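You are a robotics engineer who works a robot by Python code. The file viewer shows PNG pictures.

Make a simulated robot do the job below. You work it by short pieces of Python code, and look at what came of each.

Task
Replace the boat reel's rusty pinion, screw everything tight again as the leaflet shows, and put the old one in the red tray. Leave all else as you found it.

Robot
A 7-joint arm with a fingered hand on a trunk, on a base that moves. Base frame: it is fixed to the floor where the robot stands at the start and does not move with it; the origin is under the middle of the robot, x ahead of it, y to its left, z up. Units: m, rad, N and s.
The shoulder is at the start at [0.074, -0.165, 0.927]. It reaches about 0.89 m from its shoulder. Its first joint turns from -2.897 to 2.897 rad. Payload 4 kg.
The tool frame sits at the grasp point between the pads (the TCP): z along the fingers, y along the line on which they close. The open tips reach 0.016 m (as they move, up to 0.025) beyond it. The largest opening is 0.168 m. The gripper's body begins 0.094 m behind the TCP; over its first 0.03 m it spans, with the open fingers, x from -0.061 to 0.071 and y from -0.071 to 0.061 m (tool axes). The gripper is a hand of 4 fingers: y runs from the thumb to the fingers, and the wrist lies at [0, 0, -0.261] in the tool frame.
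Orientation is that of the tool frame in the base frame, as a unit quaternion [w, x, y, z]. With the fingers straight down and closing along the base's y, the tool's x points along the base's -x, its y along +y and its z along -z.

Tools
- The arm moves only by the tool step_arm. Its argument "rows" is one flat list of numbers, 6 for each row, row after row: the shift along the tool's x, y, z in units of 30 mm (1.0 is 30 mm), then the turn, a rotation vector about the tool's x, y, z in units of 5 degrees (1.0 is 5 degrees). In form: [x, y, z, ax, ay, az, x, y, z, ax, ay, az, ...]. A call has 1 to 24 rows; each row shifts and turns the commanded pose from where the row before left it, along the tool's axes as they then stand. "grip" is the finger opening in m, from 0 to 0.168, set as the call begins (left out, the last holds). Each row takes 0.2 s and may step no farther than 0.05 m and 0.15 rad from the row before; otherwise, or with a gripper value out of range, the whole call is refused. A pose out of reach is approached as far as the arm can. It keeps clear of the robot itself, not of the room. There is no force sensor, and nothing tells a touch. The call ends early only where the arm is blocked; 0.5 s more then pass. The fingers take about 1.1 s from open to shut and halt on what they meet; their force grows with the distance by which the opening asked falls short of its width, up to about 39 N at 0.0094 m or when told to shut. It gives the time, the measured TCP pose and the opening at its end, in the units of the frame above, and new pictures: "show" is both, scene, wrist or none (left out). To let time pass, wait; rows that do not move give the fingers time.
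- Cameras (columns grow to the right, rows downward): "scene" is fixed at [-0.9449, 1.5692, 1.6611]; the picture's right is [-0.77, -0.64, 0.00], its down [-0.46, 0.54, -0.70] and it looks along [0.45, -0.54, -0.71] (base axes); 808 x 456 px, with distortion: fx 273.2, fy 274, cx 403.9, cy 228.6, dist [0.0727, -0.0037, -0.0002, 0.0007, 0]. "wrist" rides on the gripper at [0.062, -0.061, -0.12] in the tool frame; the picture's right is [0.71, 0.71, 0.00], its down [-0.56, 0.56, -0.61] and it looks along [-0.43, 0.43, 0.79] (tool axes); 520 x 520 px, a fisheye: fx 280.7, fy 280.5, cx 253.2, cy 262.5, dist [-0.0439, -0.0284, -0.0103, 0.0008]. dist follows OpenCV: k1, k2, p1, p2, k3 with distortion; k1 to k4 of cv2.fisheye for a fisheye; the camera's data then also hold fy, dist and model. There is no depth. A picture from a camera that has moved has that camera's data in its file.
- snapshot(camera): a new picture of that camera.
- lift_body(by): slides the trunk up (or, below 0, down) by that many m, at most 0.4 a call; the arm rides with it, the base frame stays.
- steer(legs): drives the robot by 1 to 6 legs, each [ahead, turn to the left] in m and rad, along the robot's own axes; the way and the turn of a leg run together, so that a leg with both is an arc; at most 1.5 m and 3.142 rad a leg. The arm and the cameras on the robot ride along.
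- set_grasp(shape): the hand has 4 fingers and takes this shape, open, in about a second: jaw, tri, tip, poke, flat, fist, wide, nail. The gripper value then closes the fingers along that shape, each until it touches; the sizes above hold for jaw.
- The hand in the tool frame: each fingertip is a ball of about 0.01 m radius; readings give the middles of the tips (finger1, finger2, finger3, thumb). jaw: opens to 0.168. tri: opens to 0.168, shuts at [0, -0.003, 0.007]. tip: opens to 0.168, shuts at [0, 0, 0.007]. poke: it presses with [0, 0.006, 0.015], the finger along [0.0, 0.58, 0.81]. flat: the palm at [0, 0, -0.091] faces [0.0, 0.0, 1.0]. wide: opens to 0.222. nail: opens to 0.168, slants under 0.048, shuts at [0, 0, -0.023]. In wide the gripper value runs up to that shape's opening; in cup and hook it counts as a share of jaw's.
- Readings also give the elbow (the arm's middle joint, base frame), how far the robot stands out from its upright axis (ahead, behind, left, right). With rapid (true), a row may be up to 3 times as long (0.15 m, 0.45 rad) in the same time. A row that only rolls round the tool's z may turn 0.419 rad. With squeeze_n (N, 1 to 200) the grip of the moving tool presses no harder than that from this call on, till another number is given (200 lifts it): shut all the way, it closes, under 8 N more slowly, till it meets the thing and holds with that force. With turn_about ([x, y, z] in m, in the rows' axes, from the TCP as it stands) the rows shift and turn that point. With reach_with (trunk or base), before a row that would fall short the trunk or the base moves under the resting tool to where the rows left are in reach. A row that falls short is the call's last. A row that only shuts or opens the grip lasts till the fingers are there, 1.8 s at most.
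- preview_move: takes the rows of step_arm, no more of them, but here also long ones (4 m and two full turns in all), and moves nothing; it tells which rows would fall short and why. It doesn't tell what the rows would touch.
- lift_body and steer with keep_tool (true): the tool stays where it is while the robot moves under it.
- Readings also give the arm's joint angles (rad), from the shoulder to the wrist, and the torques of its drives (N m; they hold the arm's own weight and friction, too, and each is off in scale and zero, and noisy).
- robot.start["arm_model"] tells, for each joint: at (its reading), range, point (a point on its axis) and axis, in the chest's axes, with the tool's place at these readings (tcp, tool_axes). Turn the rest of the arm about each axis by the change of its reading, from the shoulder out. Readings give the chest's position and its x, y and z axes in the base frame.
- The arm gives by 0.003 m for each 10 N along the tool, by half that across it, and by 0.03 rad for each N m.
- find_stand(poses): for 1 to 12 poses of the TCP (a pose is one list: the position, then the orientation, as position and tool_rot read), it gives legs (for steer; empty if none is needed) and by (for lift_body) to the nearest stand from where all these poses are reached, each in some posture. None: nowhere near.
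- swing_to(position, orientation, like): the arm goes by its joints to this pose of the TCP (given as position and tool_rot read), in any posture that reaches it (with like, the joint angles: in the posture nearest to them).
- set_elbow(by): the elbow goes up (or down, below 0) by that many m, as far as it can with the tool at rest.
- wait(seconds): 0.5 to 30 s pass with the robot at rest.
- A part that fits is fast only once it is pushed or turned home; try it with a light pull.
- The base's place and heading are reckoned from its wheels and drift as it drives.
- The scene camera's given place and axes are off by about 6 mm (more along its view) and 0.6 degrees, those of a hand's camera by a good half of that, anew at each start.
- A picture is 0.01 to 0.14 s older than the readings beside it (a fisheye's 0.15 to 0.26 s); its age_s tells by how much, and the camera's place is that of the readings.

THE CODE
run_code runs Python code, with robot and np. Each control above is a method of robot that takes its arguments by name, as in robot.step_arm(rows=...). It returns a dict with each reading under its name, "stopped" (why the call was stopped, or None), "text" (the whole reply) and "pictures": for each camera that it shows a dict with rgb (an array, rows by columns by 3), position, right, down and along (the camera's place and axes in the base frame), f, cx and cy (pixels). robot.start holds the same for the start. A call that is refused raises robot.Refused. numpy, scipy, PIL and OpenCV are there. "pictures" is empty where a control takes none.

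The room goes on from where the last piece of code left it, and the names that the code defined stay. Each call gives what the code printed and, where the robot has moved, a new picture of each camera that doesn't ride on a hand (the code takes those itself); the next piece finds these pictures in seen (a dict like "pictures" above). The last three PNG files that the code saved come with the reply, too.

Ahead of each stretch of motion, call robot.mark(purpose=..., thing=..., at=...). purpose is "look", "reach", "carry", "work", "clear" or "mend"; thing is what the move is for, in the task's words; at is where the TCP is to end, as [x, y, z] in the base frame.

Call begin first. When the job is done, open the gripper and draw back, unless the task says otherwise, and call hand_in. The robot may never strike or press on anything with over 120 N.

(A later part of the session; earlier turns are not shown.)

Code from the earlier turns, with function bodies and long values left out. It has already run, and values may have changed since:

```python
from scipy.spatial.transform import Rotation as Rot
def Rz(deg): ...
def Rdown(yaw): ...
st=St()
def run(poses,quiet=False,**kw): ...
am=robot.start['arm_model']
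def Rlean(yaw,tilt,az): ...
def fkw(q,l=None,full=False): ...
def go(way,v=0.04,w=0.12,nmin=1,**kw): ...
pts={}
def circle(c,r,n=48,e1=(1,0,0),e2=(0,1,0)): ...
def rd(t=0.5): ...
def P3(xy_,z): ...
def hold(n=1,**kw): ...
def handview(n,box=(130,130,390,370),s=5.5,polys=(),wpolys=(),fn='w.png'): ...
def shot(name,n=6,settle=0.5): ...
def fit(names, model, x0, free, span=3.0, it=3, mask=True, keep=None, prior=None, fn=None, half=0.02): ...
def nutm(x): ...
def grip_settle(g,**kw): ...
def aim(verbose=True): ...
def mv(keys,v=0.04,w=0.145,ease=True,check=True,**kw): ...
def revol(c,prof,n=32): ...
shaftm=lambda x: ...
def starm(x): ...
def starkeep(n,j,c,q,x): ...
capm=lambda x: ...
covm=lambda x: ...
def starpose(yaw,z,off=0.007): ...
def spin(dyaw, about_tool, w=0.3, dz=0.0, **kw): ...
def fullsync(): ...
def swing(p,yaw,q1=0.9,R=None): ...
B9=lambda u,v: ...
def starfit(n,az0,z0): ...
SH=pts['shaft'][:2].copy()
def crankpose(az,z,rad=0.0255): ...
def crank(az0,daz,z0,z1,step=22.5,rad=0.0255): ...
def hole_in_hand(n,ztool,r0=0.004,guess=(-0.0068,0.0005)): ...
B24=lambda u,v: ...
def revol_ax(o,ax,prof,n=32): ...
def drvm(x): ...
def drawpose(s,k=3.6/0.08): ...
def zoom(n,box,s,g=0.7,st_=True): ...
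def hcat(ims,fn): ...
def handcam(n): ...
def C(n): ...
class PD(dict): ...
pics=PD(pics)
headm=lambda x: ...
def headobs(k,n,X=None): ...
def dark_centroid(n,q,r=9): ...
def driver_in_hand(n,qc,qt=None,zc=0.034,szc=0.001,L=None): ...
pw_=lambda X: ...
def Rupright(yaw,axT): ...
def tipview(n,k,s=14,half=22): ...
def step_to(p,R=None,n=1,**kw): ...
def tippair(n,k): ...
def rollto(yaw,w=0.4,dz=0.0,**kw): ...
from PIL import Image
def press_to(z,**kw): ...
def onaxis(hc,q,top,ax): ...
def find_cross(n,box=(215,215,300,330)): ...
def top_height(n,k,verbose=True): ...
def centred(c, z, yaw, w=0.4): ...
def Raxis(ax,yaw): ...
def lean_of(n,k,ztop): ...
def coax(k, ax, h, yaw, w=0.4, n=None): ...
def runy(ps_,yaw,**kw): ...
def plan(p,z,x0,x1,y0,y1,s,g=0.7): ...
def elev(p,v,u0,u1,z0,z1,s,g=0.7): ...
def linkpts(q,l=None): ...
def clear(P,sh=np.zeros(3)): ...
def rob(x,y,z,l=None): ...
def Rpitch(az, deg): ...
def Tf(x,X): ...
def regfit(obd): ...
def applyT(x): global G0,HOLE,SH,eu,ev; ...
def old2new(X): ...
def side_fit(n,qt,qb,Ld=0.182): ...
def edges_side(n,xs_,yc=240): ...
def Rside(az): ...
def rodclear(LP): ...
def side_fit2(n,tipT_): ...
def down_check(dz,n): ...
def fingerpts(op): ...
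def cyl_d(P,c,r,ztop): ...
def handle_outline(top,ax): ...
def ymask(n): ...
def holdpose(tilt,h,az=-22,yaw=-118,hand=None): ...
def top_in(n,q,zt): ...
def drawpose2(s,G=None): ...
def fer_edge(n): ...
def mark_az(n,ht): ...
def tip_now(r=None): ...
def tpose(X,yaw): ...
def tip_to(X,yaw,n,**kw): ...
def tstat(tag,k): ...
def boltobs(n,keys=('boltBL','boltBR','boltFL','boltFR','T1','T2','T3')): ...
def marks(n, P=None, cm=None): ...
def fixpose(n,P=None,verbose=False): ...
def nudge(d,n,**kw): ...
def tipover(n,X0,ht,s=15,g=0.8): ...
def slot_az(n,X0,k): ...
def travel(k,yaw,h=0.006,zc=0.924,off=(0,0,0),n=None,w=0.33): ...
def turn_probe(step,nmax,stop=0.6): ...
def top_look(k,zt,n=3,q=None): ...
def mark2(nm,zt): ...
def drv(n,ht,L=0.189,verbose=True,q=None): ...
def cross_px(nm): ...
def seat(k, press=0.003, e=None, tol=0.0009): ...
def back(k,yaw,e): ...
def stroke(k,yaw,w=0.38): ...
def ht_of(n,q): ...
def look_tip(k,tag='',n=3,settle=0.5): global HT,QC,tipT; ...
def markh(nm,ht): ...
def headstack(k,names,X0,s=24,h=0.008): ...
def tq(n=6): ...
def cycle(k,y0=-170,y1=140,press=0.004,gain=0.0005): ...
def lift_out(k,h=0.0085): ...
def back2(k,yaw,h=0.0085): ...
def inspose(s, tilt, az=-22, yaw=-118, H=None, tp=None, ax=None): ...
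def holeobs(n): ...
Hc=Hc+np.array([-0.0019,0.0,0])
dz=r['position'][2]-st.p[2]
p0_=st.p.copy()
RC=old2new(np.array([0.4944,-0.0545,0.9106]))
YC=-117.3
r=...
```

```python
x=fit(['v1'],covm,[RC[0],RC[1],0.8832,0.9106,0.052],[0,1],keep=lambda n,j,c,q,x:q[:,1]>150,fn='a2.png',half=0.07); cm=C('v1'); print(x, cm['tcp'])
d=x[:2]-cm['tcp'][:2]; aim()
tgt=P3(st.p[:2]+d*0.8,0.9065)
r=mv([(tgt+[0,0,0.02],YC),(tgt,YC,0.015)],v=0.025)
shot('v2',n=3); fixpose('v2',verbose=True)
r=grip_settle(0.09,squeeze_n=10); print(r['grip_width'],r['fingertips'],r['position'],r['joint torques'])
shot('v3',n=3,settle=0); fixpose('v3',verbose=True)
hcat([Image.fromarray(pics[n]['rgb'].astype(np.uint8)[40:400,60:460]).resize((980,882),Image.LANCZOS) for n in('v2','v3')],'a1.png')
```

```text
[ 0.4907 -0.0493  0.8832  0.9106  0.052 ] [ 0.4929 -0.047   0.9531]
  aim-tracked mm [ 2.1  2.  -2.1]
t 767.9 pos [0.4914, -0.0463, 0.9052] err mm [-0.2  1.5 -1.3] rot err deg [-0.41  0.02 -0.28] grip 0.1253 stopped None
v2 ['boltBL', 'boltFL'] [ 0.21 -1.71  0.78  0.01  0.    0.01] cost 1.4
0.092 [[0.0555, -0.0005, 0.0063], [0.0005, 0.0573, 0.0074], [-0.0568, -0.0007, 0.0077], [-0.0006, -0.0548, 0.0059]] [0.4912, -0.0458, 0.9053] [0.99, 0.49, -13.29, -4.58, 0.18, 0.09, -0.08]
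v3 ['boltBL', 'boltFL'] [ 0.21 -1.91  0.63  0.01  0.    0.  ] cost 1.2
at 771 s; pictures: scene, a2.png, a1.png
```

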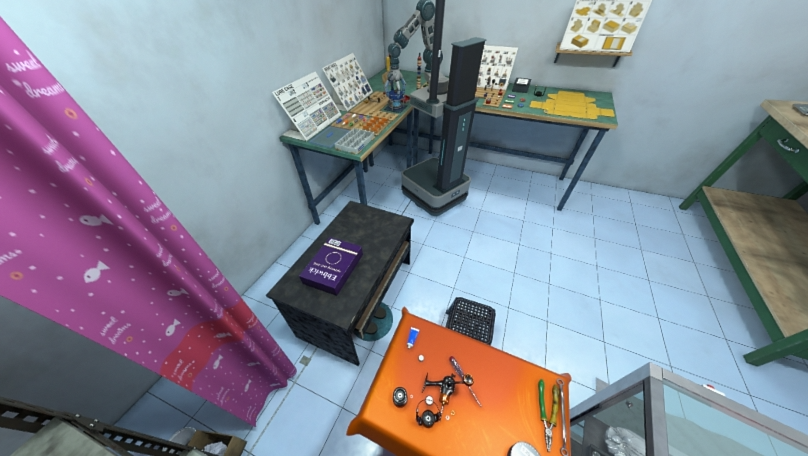

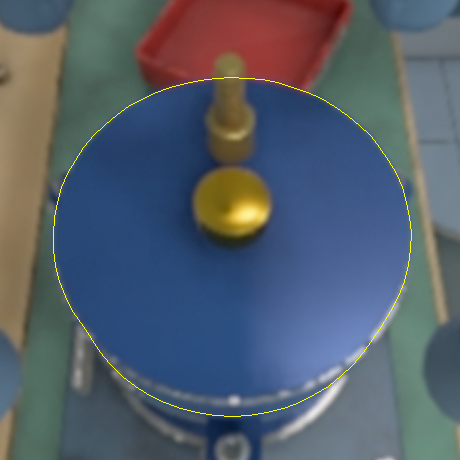

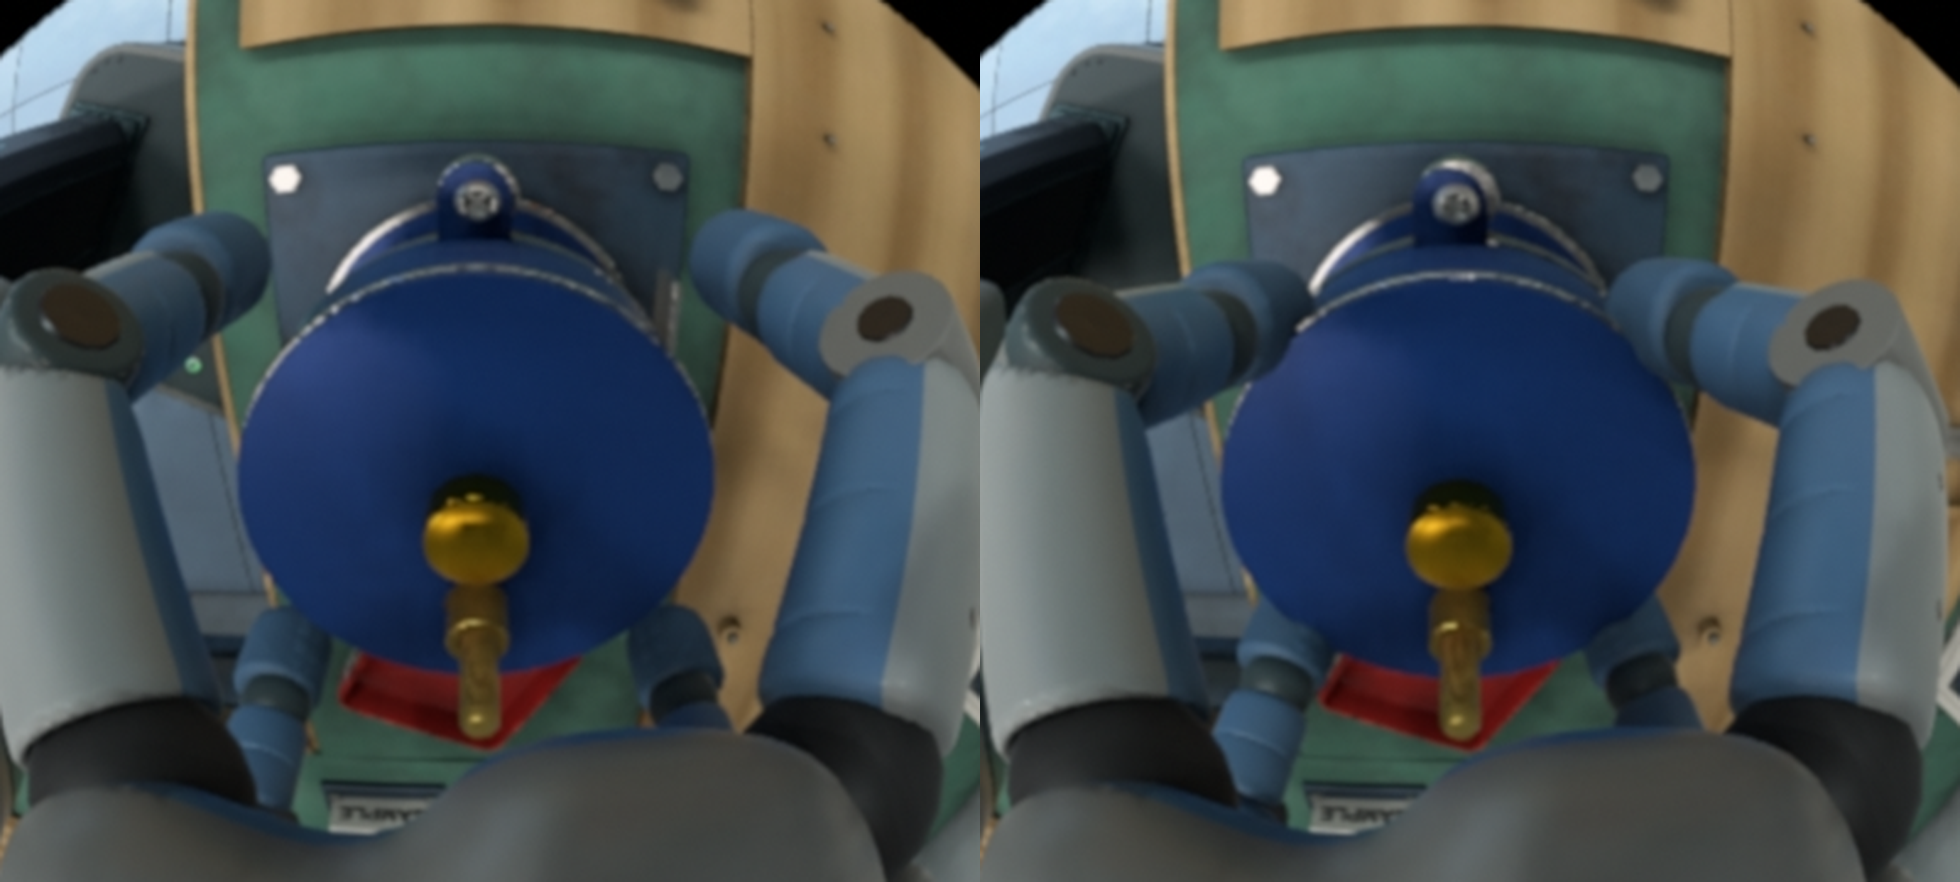

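```python
topm=lambda x:[revol((x[0],x[1],0),[(x[3],x[2]-0.001),(x[3],x[2])],96)]
kp=lambda n,j,c,q,x:q[:,1]>175
x12=fit(['v1','v2'],topm,[0.4907,-0.0493,0.9106,0.052],[0,1,2,3],keep=kp,half=0.07); print(np.round(x12,4),fit.rms); i1=fit.ims
x3=fit(['v3'],topm,x12,[0,1,2],keep=kp,half=0.07,span=5); print(np.round(x3,4),fit.rms)
handview('v3',box=(60,60,460,340),s=4.8,wpolys=[circle(P3(x3[:2],x3[2]),x3[3],80),circle(P3(x3[:2],x3[2]-0.027),x3[3],80)],fn='a1.png')
hcat([zoom(n,(215,90,295,170),12,g=0.6) for n in('v2','v3')],'a2.png')
```

```text
[ 0.4909 -0.0497  0.9086  0.052 ] 0.1333146777187153
[ 0.4914 -0.0503  0.9085  0.052 ] 0.1289520596714766
at 771 s; pictures: a1.png, a2.png
```

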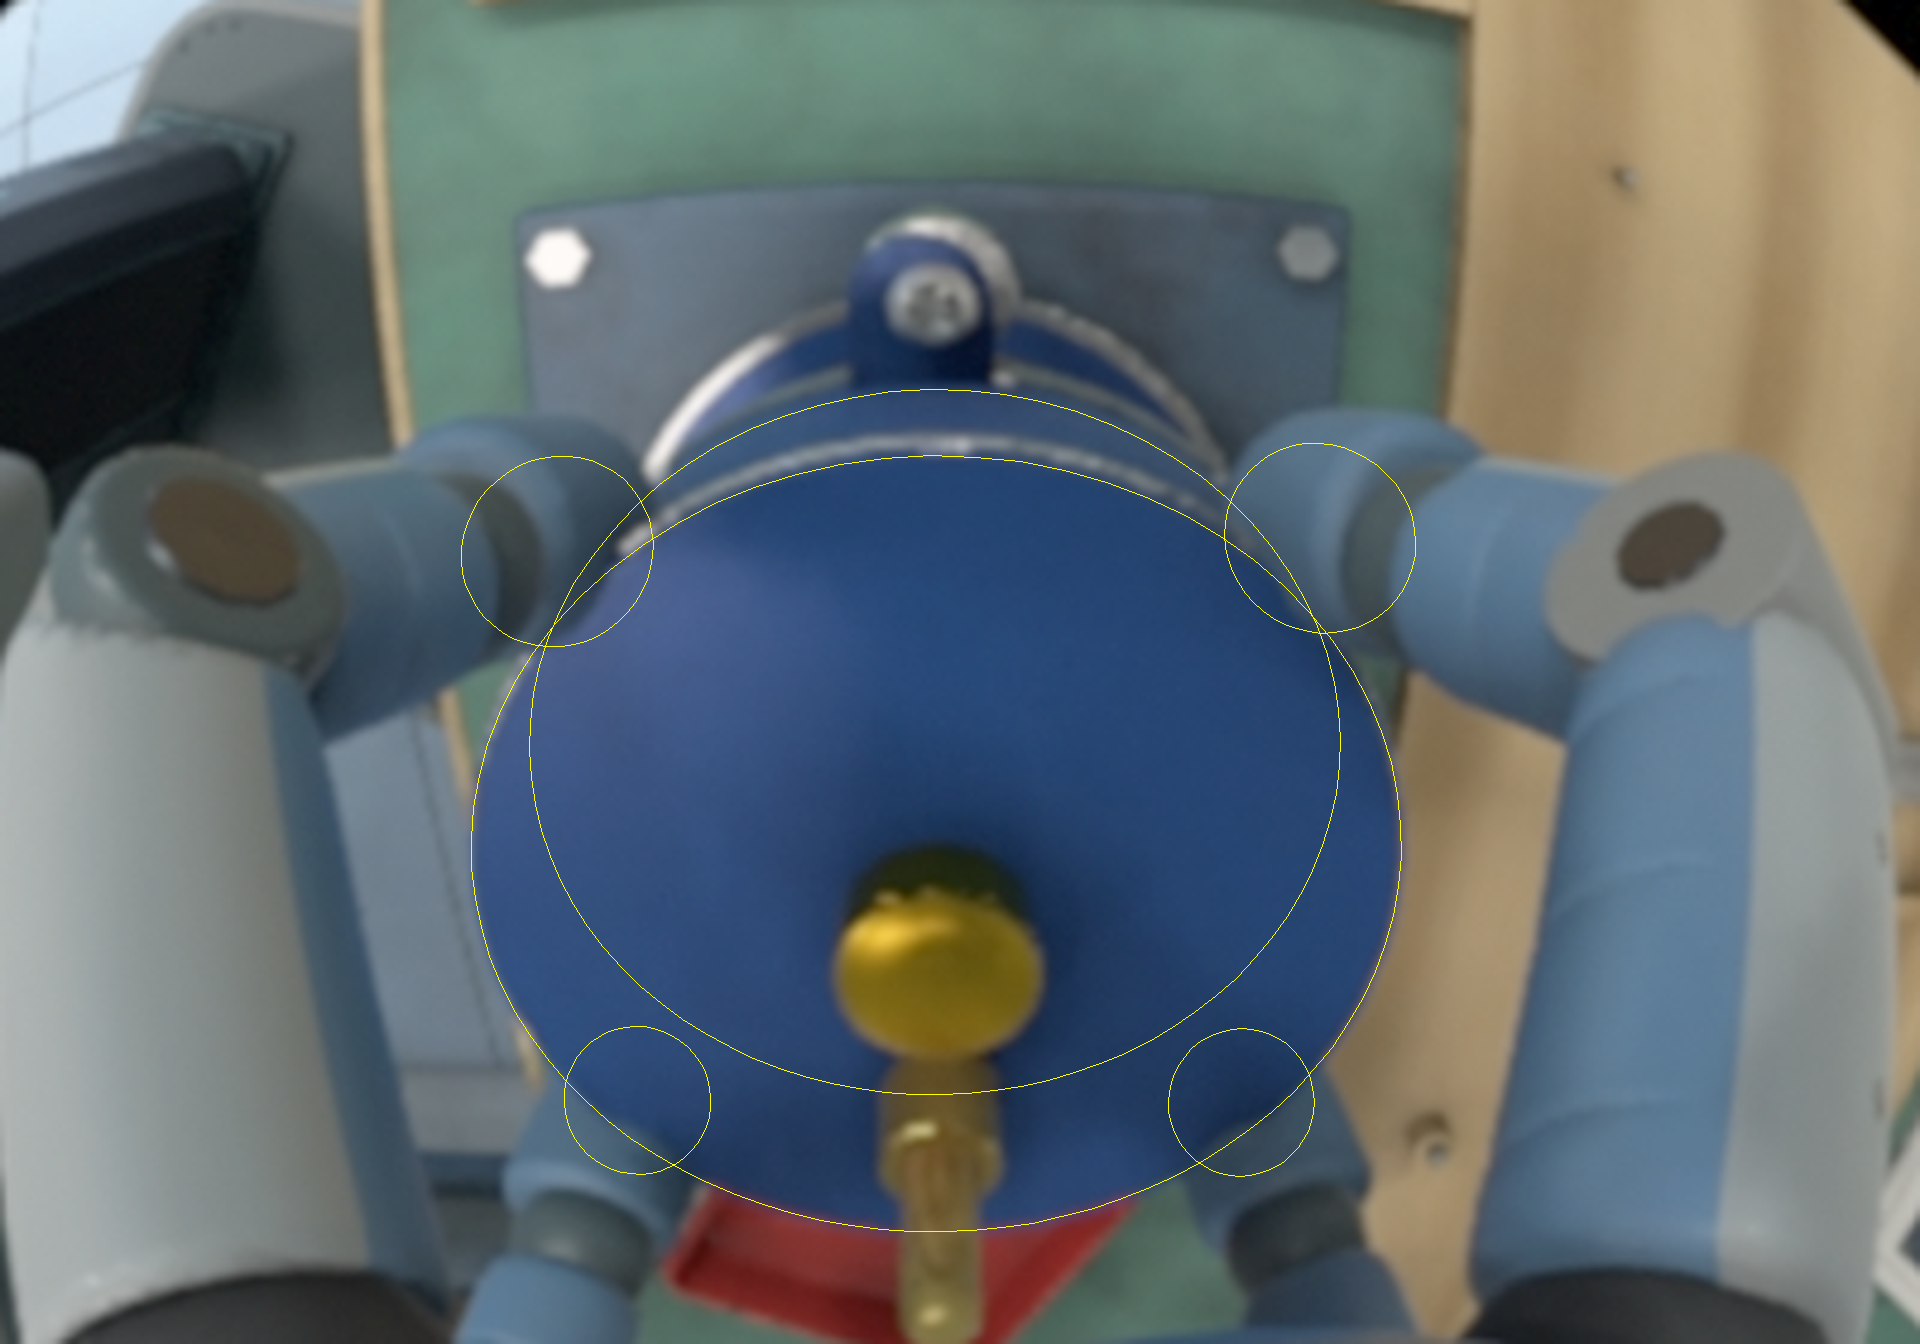

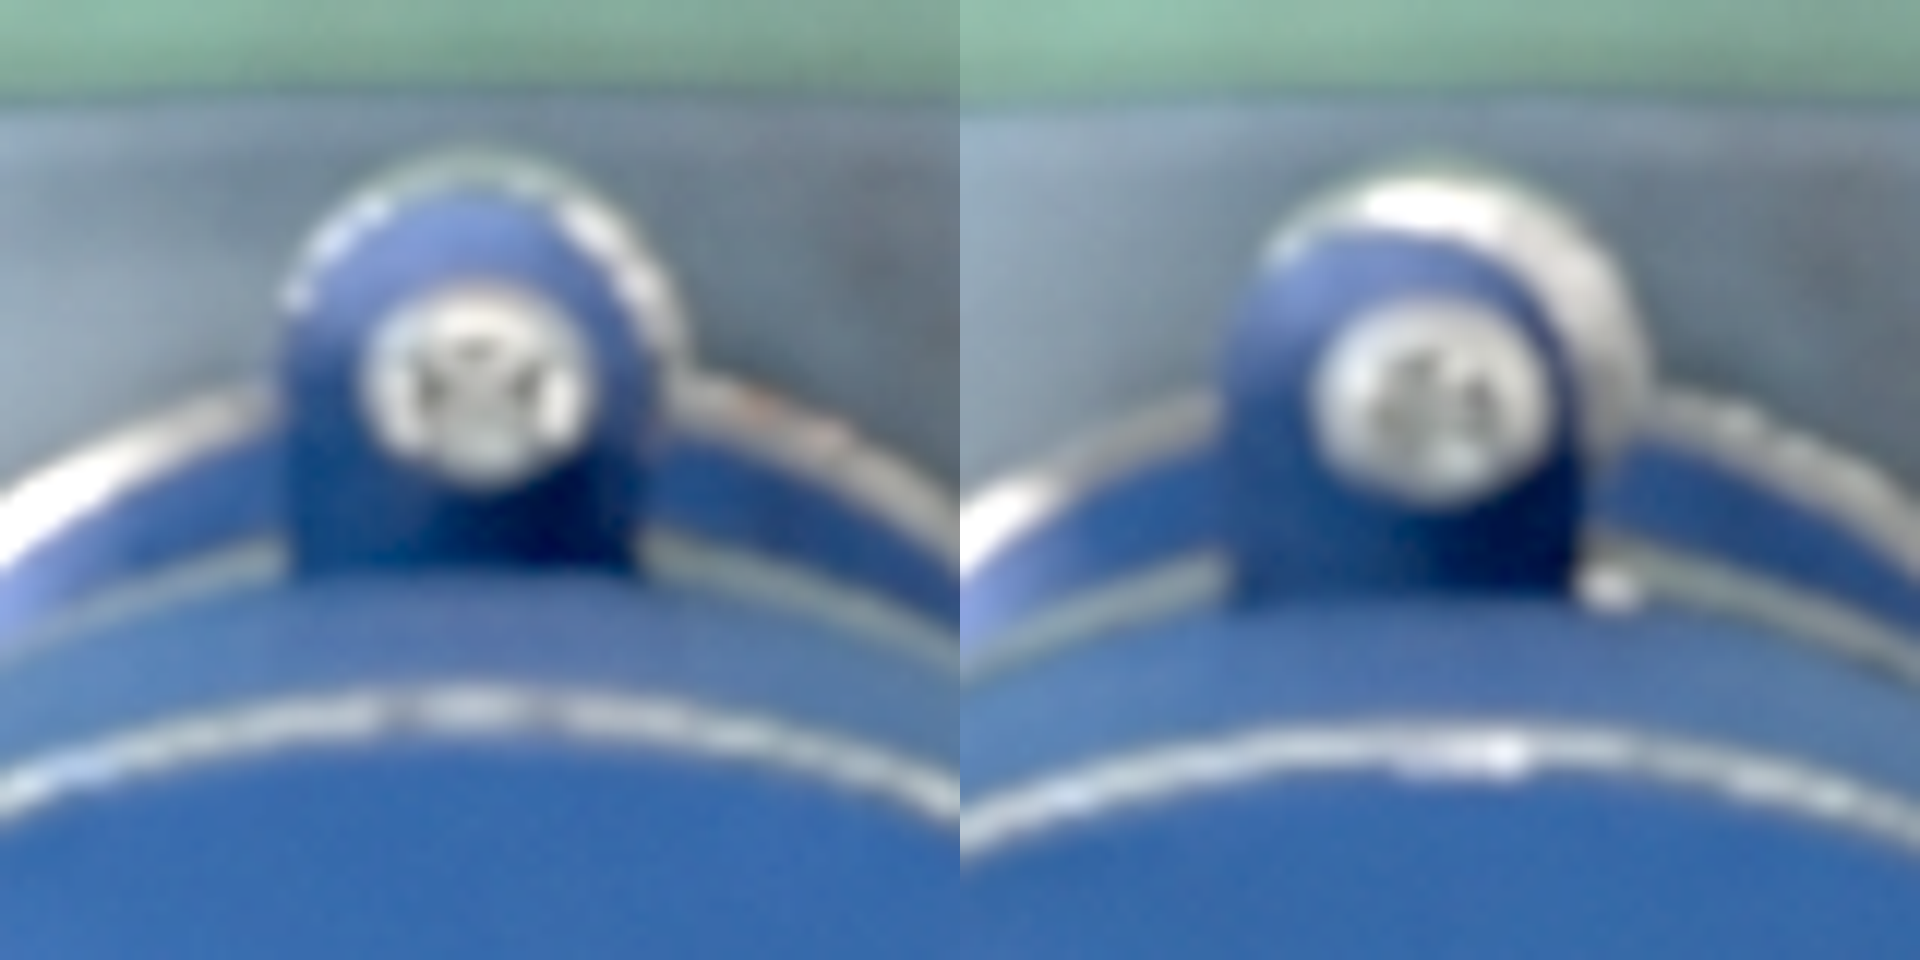

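```python
robot.mark(purpose='carry',thing='reel cover',at=[0.4913,-0.0491,0.99])
print(st.last['joint torques'],st.last['position'])
r=run([(st.p+[0,0,z],st.R) for z in(0.0005,0.002,0.004,0.006)],grip=0.085,squeeze_n=10); print(r['joint torques'],r['grip_width'],r['fingertips'])
shot('v4',n=3); fixpose('v4',verbose=True)
x4=fit(['v4'],topm,x3+[0,0,0.005,0],[0,1,2],keep=kp,half=0.07,span=6); print(np.round(x4,4),fit.rms,C('v4')['tcp'],C('v3')['tcp'])
hcat([zoom(n,(215,90,295,170),12,g=0.6) for n in('v3','v4')],'a2.png')
Image.fromarray(pics['v4']['rgb'].astype(np.uint8)[40:400,60:460]).resize((1400,1260),Image.LANCZOS).save('a1.png')
```

```text
[0.99, 0.49, -13.29, -4.58, 0.18, 0.09, -0.08] [0.4912, -0.0458, 0.9053]
t 772.2 pos [0.4915, -0.0466, 0.9096] err mm [-0.1  1.2 -2.9] rot err deg [-0.18  0.29 -0.6 ] grip 0.092 stopped None
[1.54, 1.17, -14.48, -5.42, 0.56, 0.38, -0.16] 0.092 [[0.0555, -0.0005, 0.0063], [0.0005, 0.0573, 0.0074], [-0.0568, -0.0007, 0.0077], [-0.0006, -0.0548, 0.0059]]
v4 ['boltBL', 'boltFL'] [ 0.67 -1.24  0.   -0.    0.    0.03] cost 0.4
[ 0.4917 -0.0502  0.9124  0.052 ] 0.13349087582031416 [ 0.4918 -0.048   0.9104] [ 0.4911 -0.0478  0.906 ]
at 773 s; pictures: scene, a2.png, a1.png
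```

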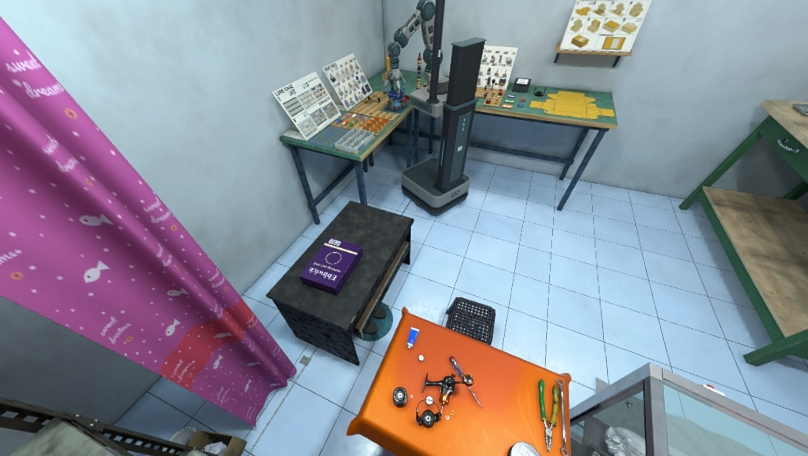

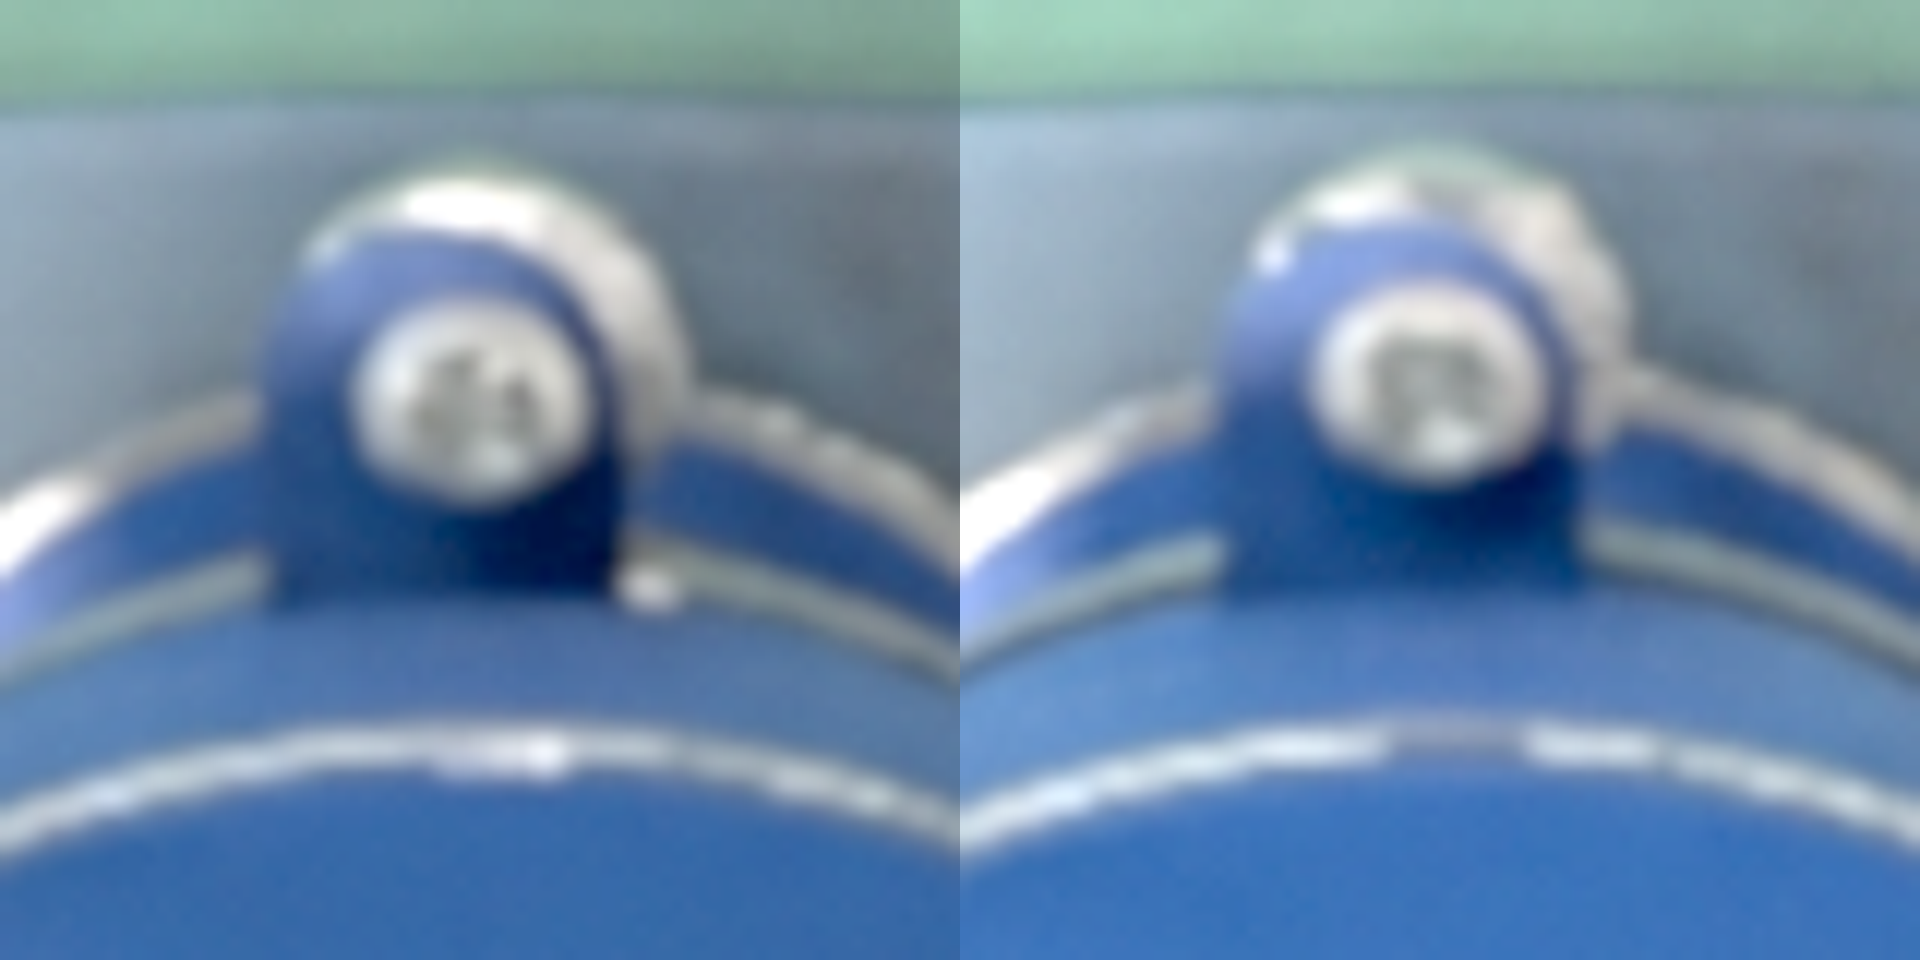

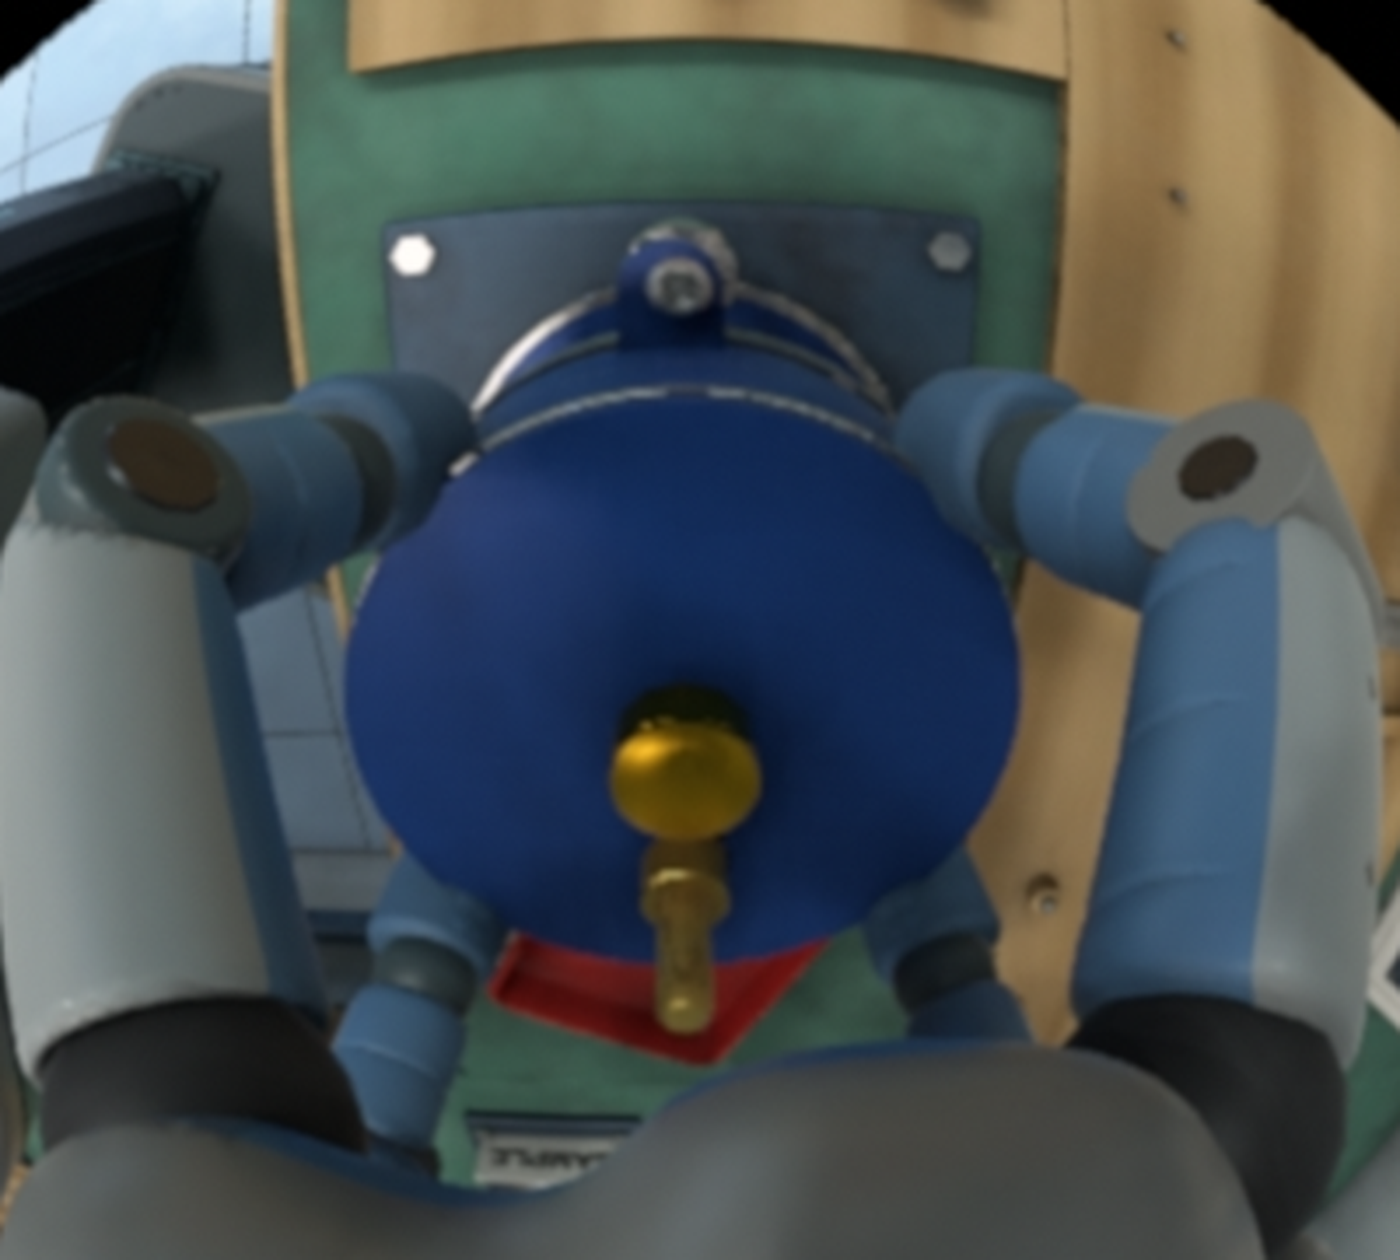

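```python
print(am.keys() if hasattr(am,'keys') else type(am))
for n in('v1','v2','v3','v4'): print(n,pics[n]['last']['joint torques'],pics[n]['last']['joint angles'])
print(tq(4))
```

```text
dict_keys(['at', 'range', 'point', 'axis', 'slides', 'tcp', 'tool_axes'])
v1 [0.45, 0.3, -12.54, -5.65, -0.09, -0.05, -0.02] [0.442, -1.74, 0.051, 2.185, 0.005, 0.911, 1.592]
v2 [0.12, 0.06, -13.67, -5.05, -0.09, 0.0, -0.01] [0.438, -1.74, 0.155, 2.251, 0.005, 0.738, 1.595]
v3 [0.99, 0.49, -13.29, -4.58, 0.18, 0.09, -0.08] [0.438, -1.74, 0.155, 2.251, 0.003, 0.738, 1.599]
v4 [1.28, 0.98, -14.54, -5.37, 0.64, 0.35, -0.16] [0.442, -1.733, 0.147, 2.248, -0.005, 0.754, 1.599]
(array([  1.09 ,   0.948, -14.588,  -5.305,   0.678,   0.34 ,  -0.165]), np.float64(0.018))
at 775 s; pictures: scene
```

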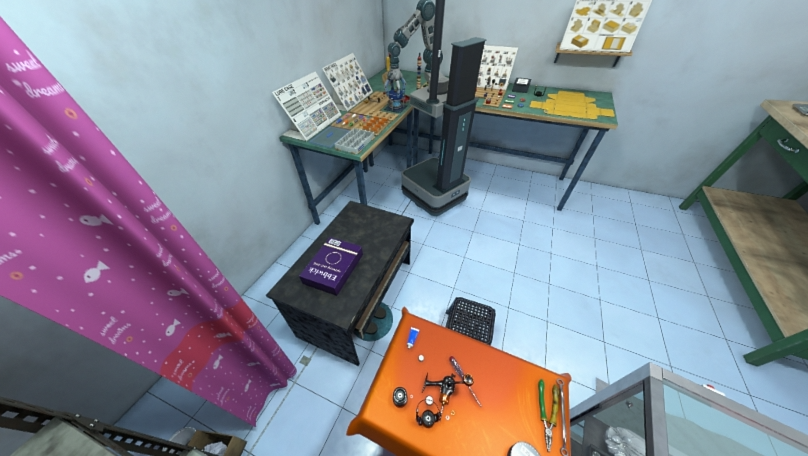

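```python
def jac(q,l=None):
    q=np.array(q,float); p0,R0=fkw(q,l); J=np.zeros((6,7))
    for i in range(7):
        d=np.zeros(7); d[i]=1e-5; p1,R1=fkw(q+d,l); J[:3,i]=(p1-p0)/1e-5; J[3:,i]=Rot.from_matrix(R1@R0.T).as_rotvec()/1e-5
    return J
def wrench(t1,t0_,q,pm=0.4):
    # force and moment that the hand exerts on the room, at the TCP
    J=jac(q); s=np.array([.3,.3,.3,.2,.05,.05,.03]); A=np.vstack([J.T/s[:,None],np.diag([1/30,1/30,1/30,1/pm,1/pm,1/pm])]); b=np.r_[(np.array(t1)-t0_)/s,np.zeros(6)]
    w=np.linalg.lstsq(A,b,rcond=None)[0]; return np.round(w,2),np.round(np.sqrt(np.diag(np.linalg.inv(A.T@A))),2)
t2=np.array([0.28,0.18,-13.6,-5.1,-0.09,-0.02,-0.015]); q_=pics['v4']['last']['joint angles']
print(wrench(pics['v3']['last']['joint torques'],t2,q_)); print(wrench([1.13,0.95,-14.58,-5.32,0.67,0.34,-0.165],t2,q_))
for k in('sB','sL','sF'): print(k,np.round(np.array(pts[k])-C('v4')['tcp'],3))
print(np.round(np.array(SH)-C('v4')['tcp'],3))
```

```text
(array([ 0.87, -1.7 , -0.91,  0.22,  0.03,  0.06]), array([0.79, 0.78, 0.78, 0.21, 0.26, 0.03]))
(array([ 2.1 , -2.71,  4.01,  0.01, -0.07,  0.15]), array([0.79, 0.78, 0.78, 0.21, 0.26, 0.03]))
sB [ 0.061 -0.009 -0.024]
sL [-0.019  0.057 -0.024]
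sF [-0.045 -0.043 -0.024]
Traceback (most recent call last):
  File "code233", line 13, in <module>
    print(np.round(np.array(SH)-C('v4')['tcp'],3))
                   ~~~~~~~~~~~~^~~~~~~~~~~~~~~
ValueError: operands could not be broadcast together with shapes (2,) (3,)
at 775 s; pictures: none, as the robot has not moved
```

```python
pB=st.p+np.array([-0.0007,0.0009,0]); YC2=YC-2.4
r=run([(st.p+(pB-st.p)*0.5,Rdown(YC-1.2)),(pB,Rdown(YC2))]); st.yaw=YC2; r=rd(0.5); print(r['joint torques'],wrench(r['joint torques'],t2,r['joint angles'])[0])
r=run([(pB+[0,0,z],st.R) for z in(0.001,0.002,0.003)]); r=rd(0.5); print(r['joint torques'],wrench(r['joint torques'],t2,r['joint angles'])[0])
shot('v5',n=3,settle=0); fixpose('v5',verbose=True)
x5=fit(['v5'],topm,x4+[0,0,0.002,0],[0,1,2],keep=kp,half=0.07,span=6); print(np.round(x5,4),fit.rms,C('v5')['tcp'])
hcat([zoom(n,(215,90,295,170),12,g=0.6) for n in('v4','v5')],'a2.png')
```

```text
t 775.9 pos [0.4911, -0.0475, 0.911] err mm [ 0.2 -0.6 -1.5] rot err deg [-0.02  0.26 -0.2 ] grip 0.0919 stopped None
[0.17, 0.28, -14.38, -5.56, 0.14, 0.0, -0.02] [ 0.26 -0.14  2.41 -0.11 -0.18  0.01]
t 777.6 pos [0.491, -0.0479, 0.9139] err mm [ 0.1 -1.  -1.6] rot err deg [-0.03  0.51 -0.3 ] grip 0.0919 stopped None
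[-0.69, -0.45, -15.97, -6.53, -0.14, -0.13, -0.01] [-1.77  0.89  6.69 -0.19 -0.63 -0.  ]
v5 ['boltBL', 'boltFL'] [ 1.06 -0.94 -0.35 -0.01 -0.01 -0.03] cost 0.8
[ 0.4911 -0.0499  0.9144  0.052 ] 0.34564287660428406 [ 0.4917 -0.0489  0.9132]
at 778 s; pictures: scene, a2.png
```

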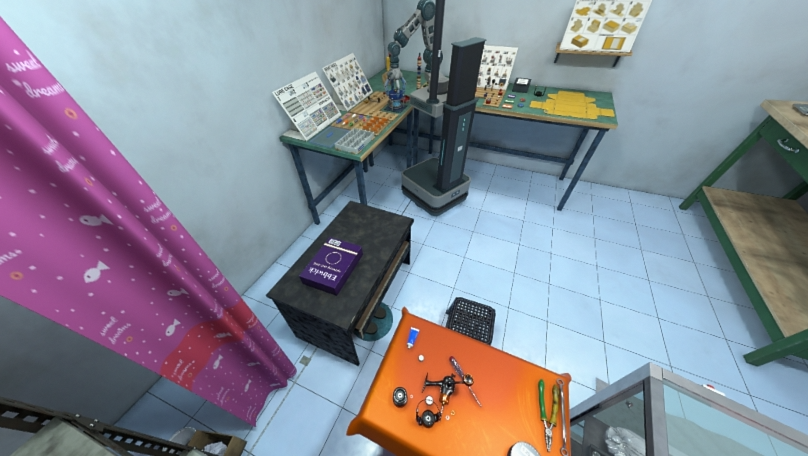

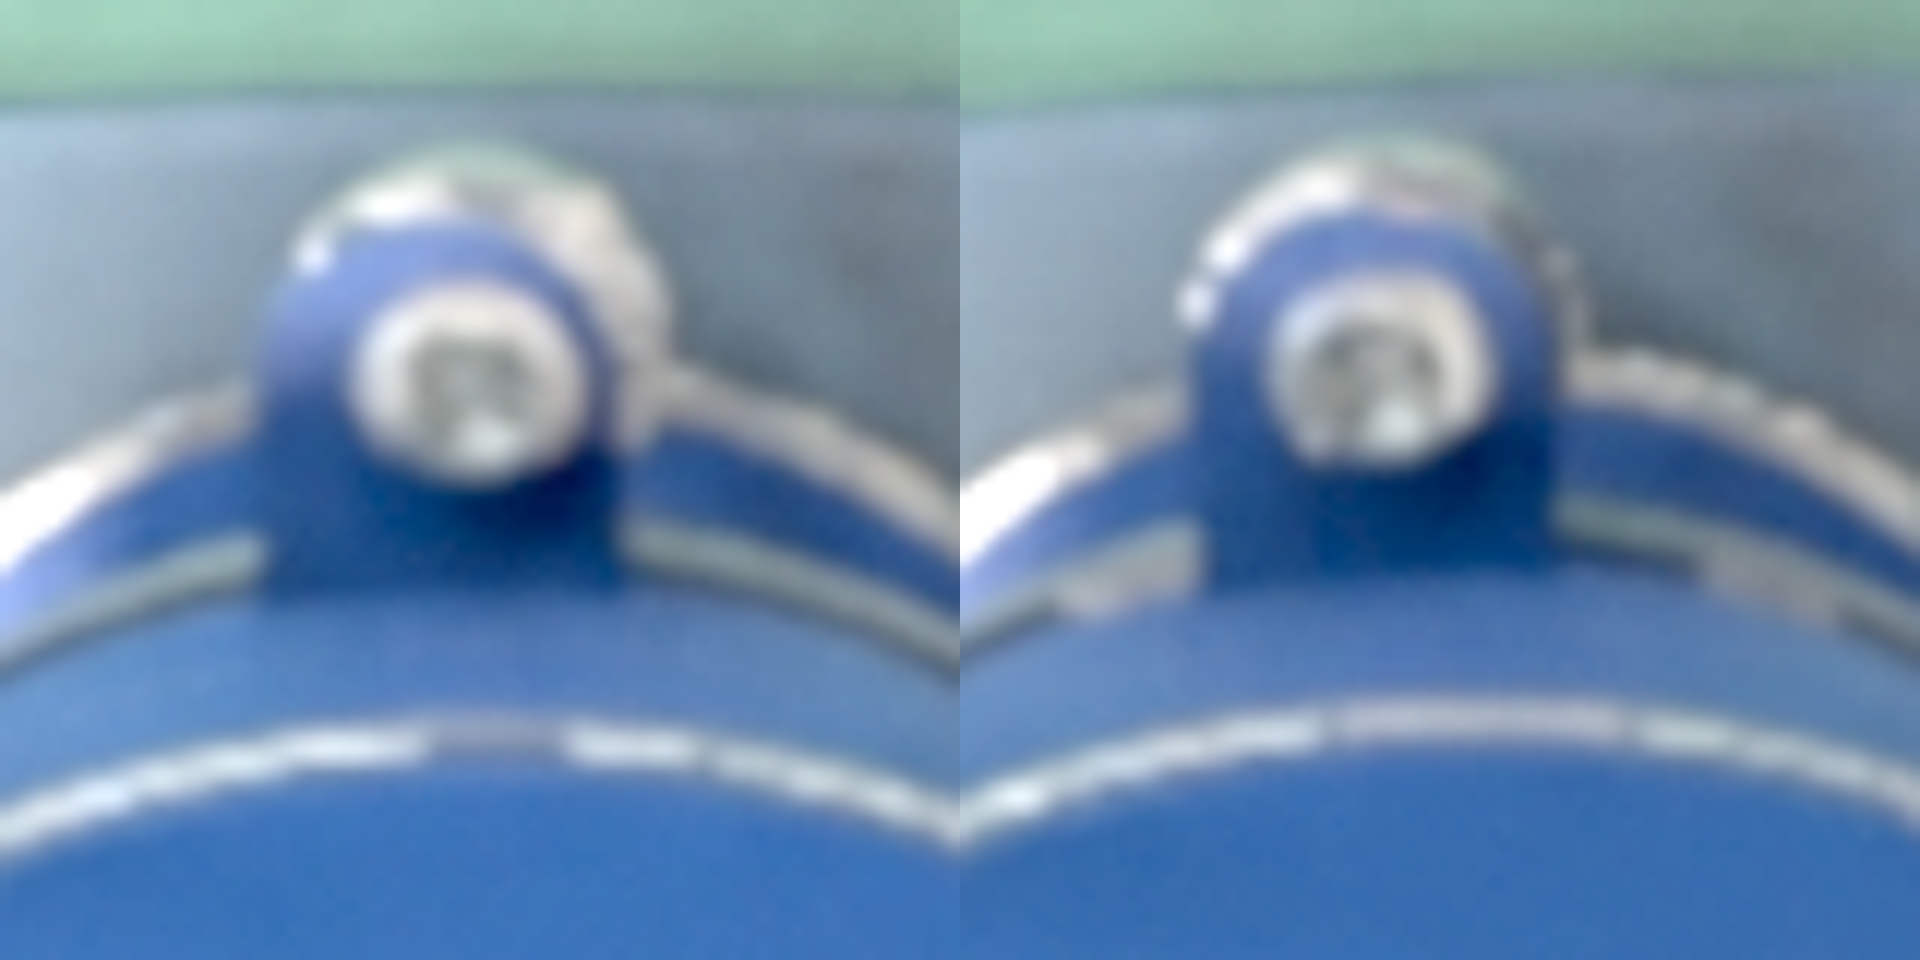

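```python
def topm5(x):
    an=np.linspace(0,2*np.pi,120,endpoint=False); dx,dy=0.052*np.cos(an),0.052*np.sin(an)
    return [np.vstack([np.c_[x[0]+dx,x[1]+dy,x[2]+h+(x[3]*dx+x[4]*dy)/0.06] for h in(0,-0.001)])]
for n,x0 in(('v2',x12),('v3',x3),('v4',x4),('v5',x5)):
    x=fit([n],topm5,[x0[0],x0[1],x0[2],0,0],[0,1,2,3,4],keep=kp,half=0.07,span=4)
    print(n,np.round(x,4),round(fit.rms,2),'ear rise mm',{k:round(float(x[2]-0.9086+(x[3]*(pts[k][0]-x[0])+x[4]*(pts[k][1]-x[1]))/0.06)*1000,1) for k in('sB','sL','sF')})
hcat([Image.fromarray(pics[n]['rgb'].astype(np.uint8)[80:360,120:400]).resize((980,980),Image.LANCZOS) for n in('v4','v5')],'a1.png')
print(tq(4))
```

```text
v2 [ 0.4909 -0.0496  0.9087  0.      0.    ] 0.15 ear rise mm {'sB': 0.1, 'sL': 0.1, 'sF': 0.1}
v3 [ 0.4912 -0.0501  0.9085  0.0003 -0.0003] 0.13 ear rise mm {'sB': 0.3, 'sL': -0.5, 'sF': -0.1}
v4 [ 0.4921 -0.0506  0.9124 -0.0008  0.0004] 0.13 ear rise mm {'sB': 3.0, 'sL': 4.5, 'sF': 4.2}
v5 [ 0.4924 -0.0509  0.9142 -0.0024  0.0005] 0.11 ear rise mm {'sB': 3.1, 'sL': 6.9, 'sF': 7.1}
(array([ -0.493,  -0.542, -15.827,  -6.542,  -0.268,  -0.135,  -0.032]), np.float64(0.015))
at 780 s; pictures: scene, a1.png
```

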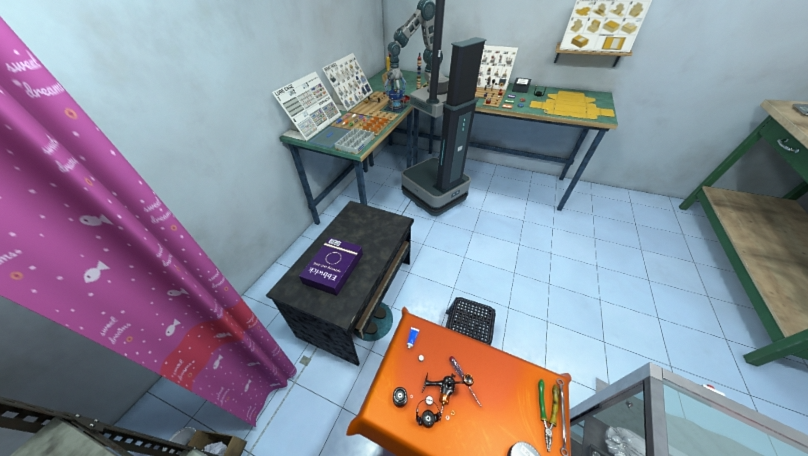

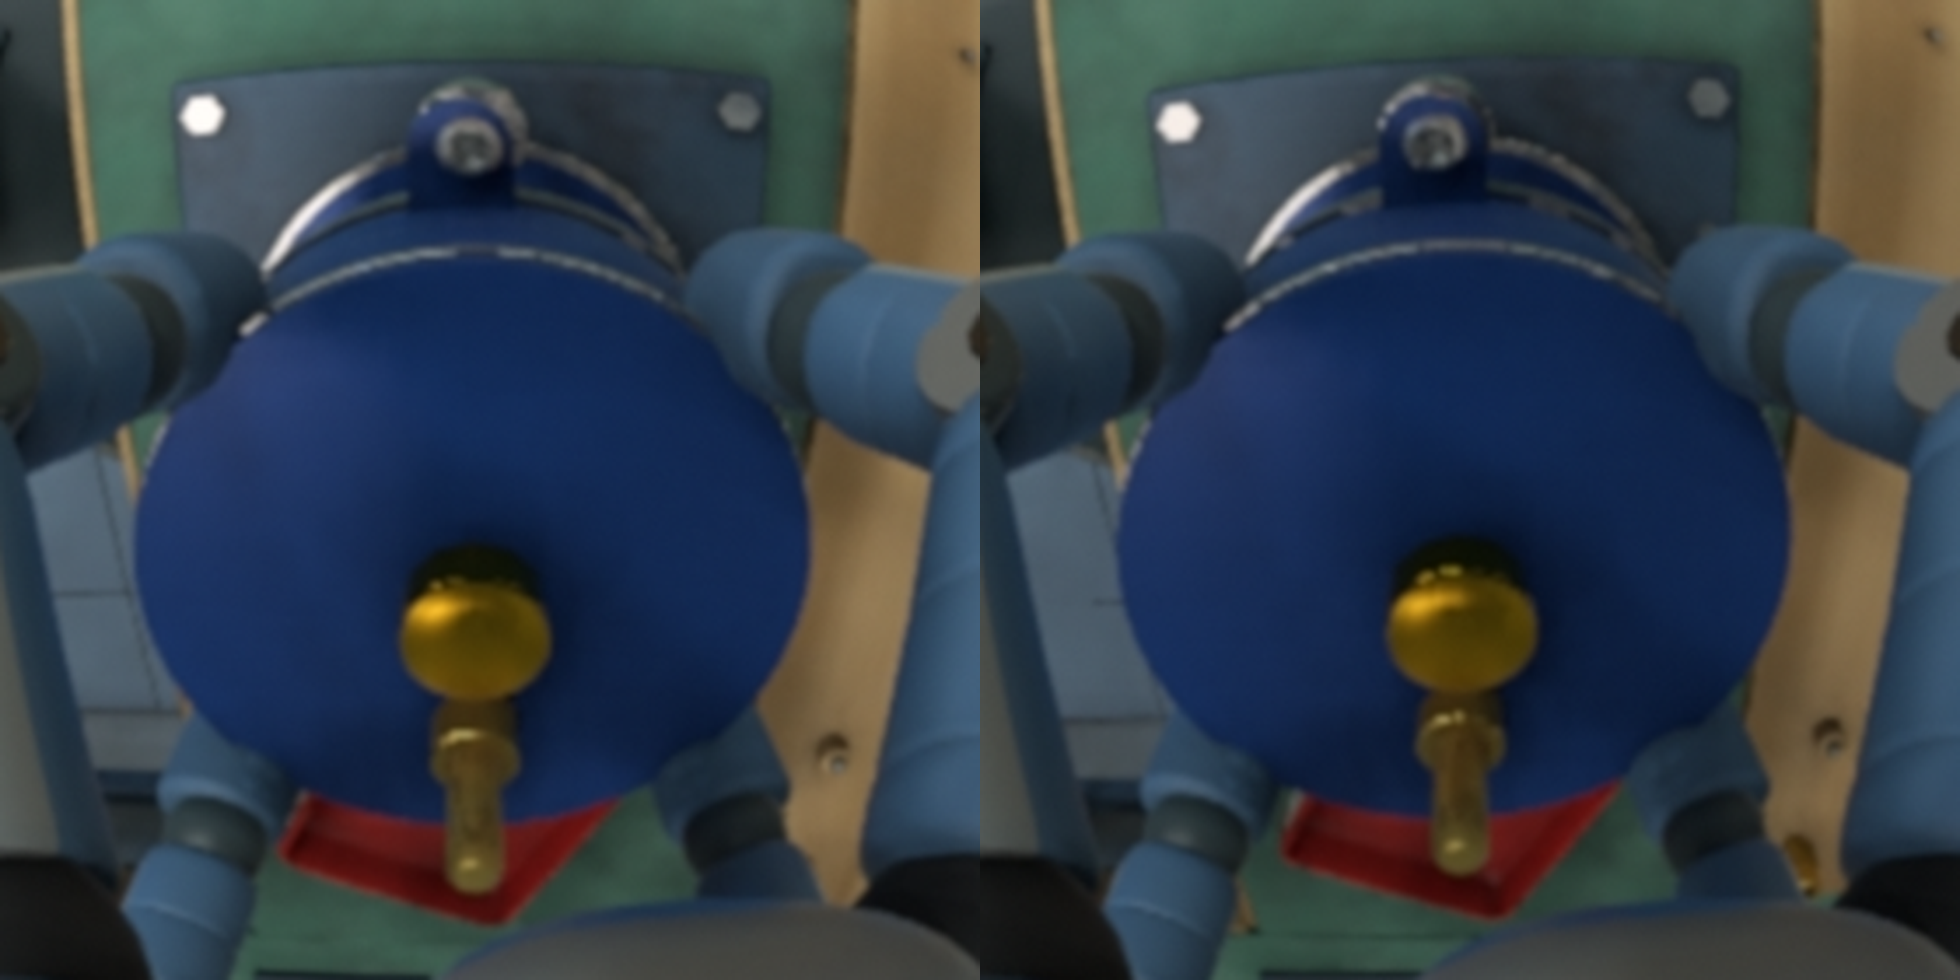

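```python
robot.mark(purpose='work',thing='reel cover',at=[0.491,-0.048,0.914])
PV=np.array([0.4945,-0.060,0]); pc,yc=st.p.copy(),st.yaw
def cpose(dy,dz): 
    v=pc-PV; v[2]=0; return (P3((PV+Rz(dy)@v)[:2],pc[2]+dz),Rdown(yc+dy))
r=run([cpose(-0.7,0),cpose(-1.5,0),cpose(-2.2,0)]); st.yaw=yc-2.2
T=tq(3)[0]; print(T,wrench(T,t2,r['joint angles'])[0])
def covstate(n,x0):
    shot(n,n=3,settle=0); fixpose(n)
    x=fit([n],topm5,x0,[0,1,2,3,4],keep=kp,half=0.07,span=5)
    print(n,np.round(x,4),round(fit.rms,2),'ear rise mm',{k:round(float(x[2]-0.9086+(x[3]*(pts[k][0]-x[0])+x[4]*(pts[k][1]-x[1]))/0.06)*1000,1) for k in('sB','sL','sF')},'tcp',np.round(C(n)['tcp'],4)); return x
xc=covstate('v6',x)
hcat([zoom(n,(215,90,295,170),12,g=0.6) for n in('v5','v6')],'a2.png')
```

```text
t 781.3 pos [0.4919, -0.0464, 0.9146] err mm [ 0.5  0.3 -0.9] rot err deg [-0.26 -0.01  0.05] grip 0.0922 stopped None
[  0.56   -0.147 -14.863  -5.373  -0.007   0.347   0.067] [-1.52 -1.59  4.79  0.05 -0.32 -0.08]
v6 [ 0.4929 -0.0496  0.9145 -0.0033  0.0011] 0.12 ear rise mm {'sB': 2.5, 'sL': 8.0, 'sF': 7.7} tcp [ 0.4921 -0.0477  0.9141]
at 783 s; pictures: scene, a2.png
```

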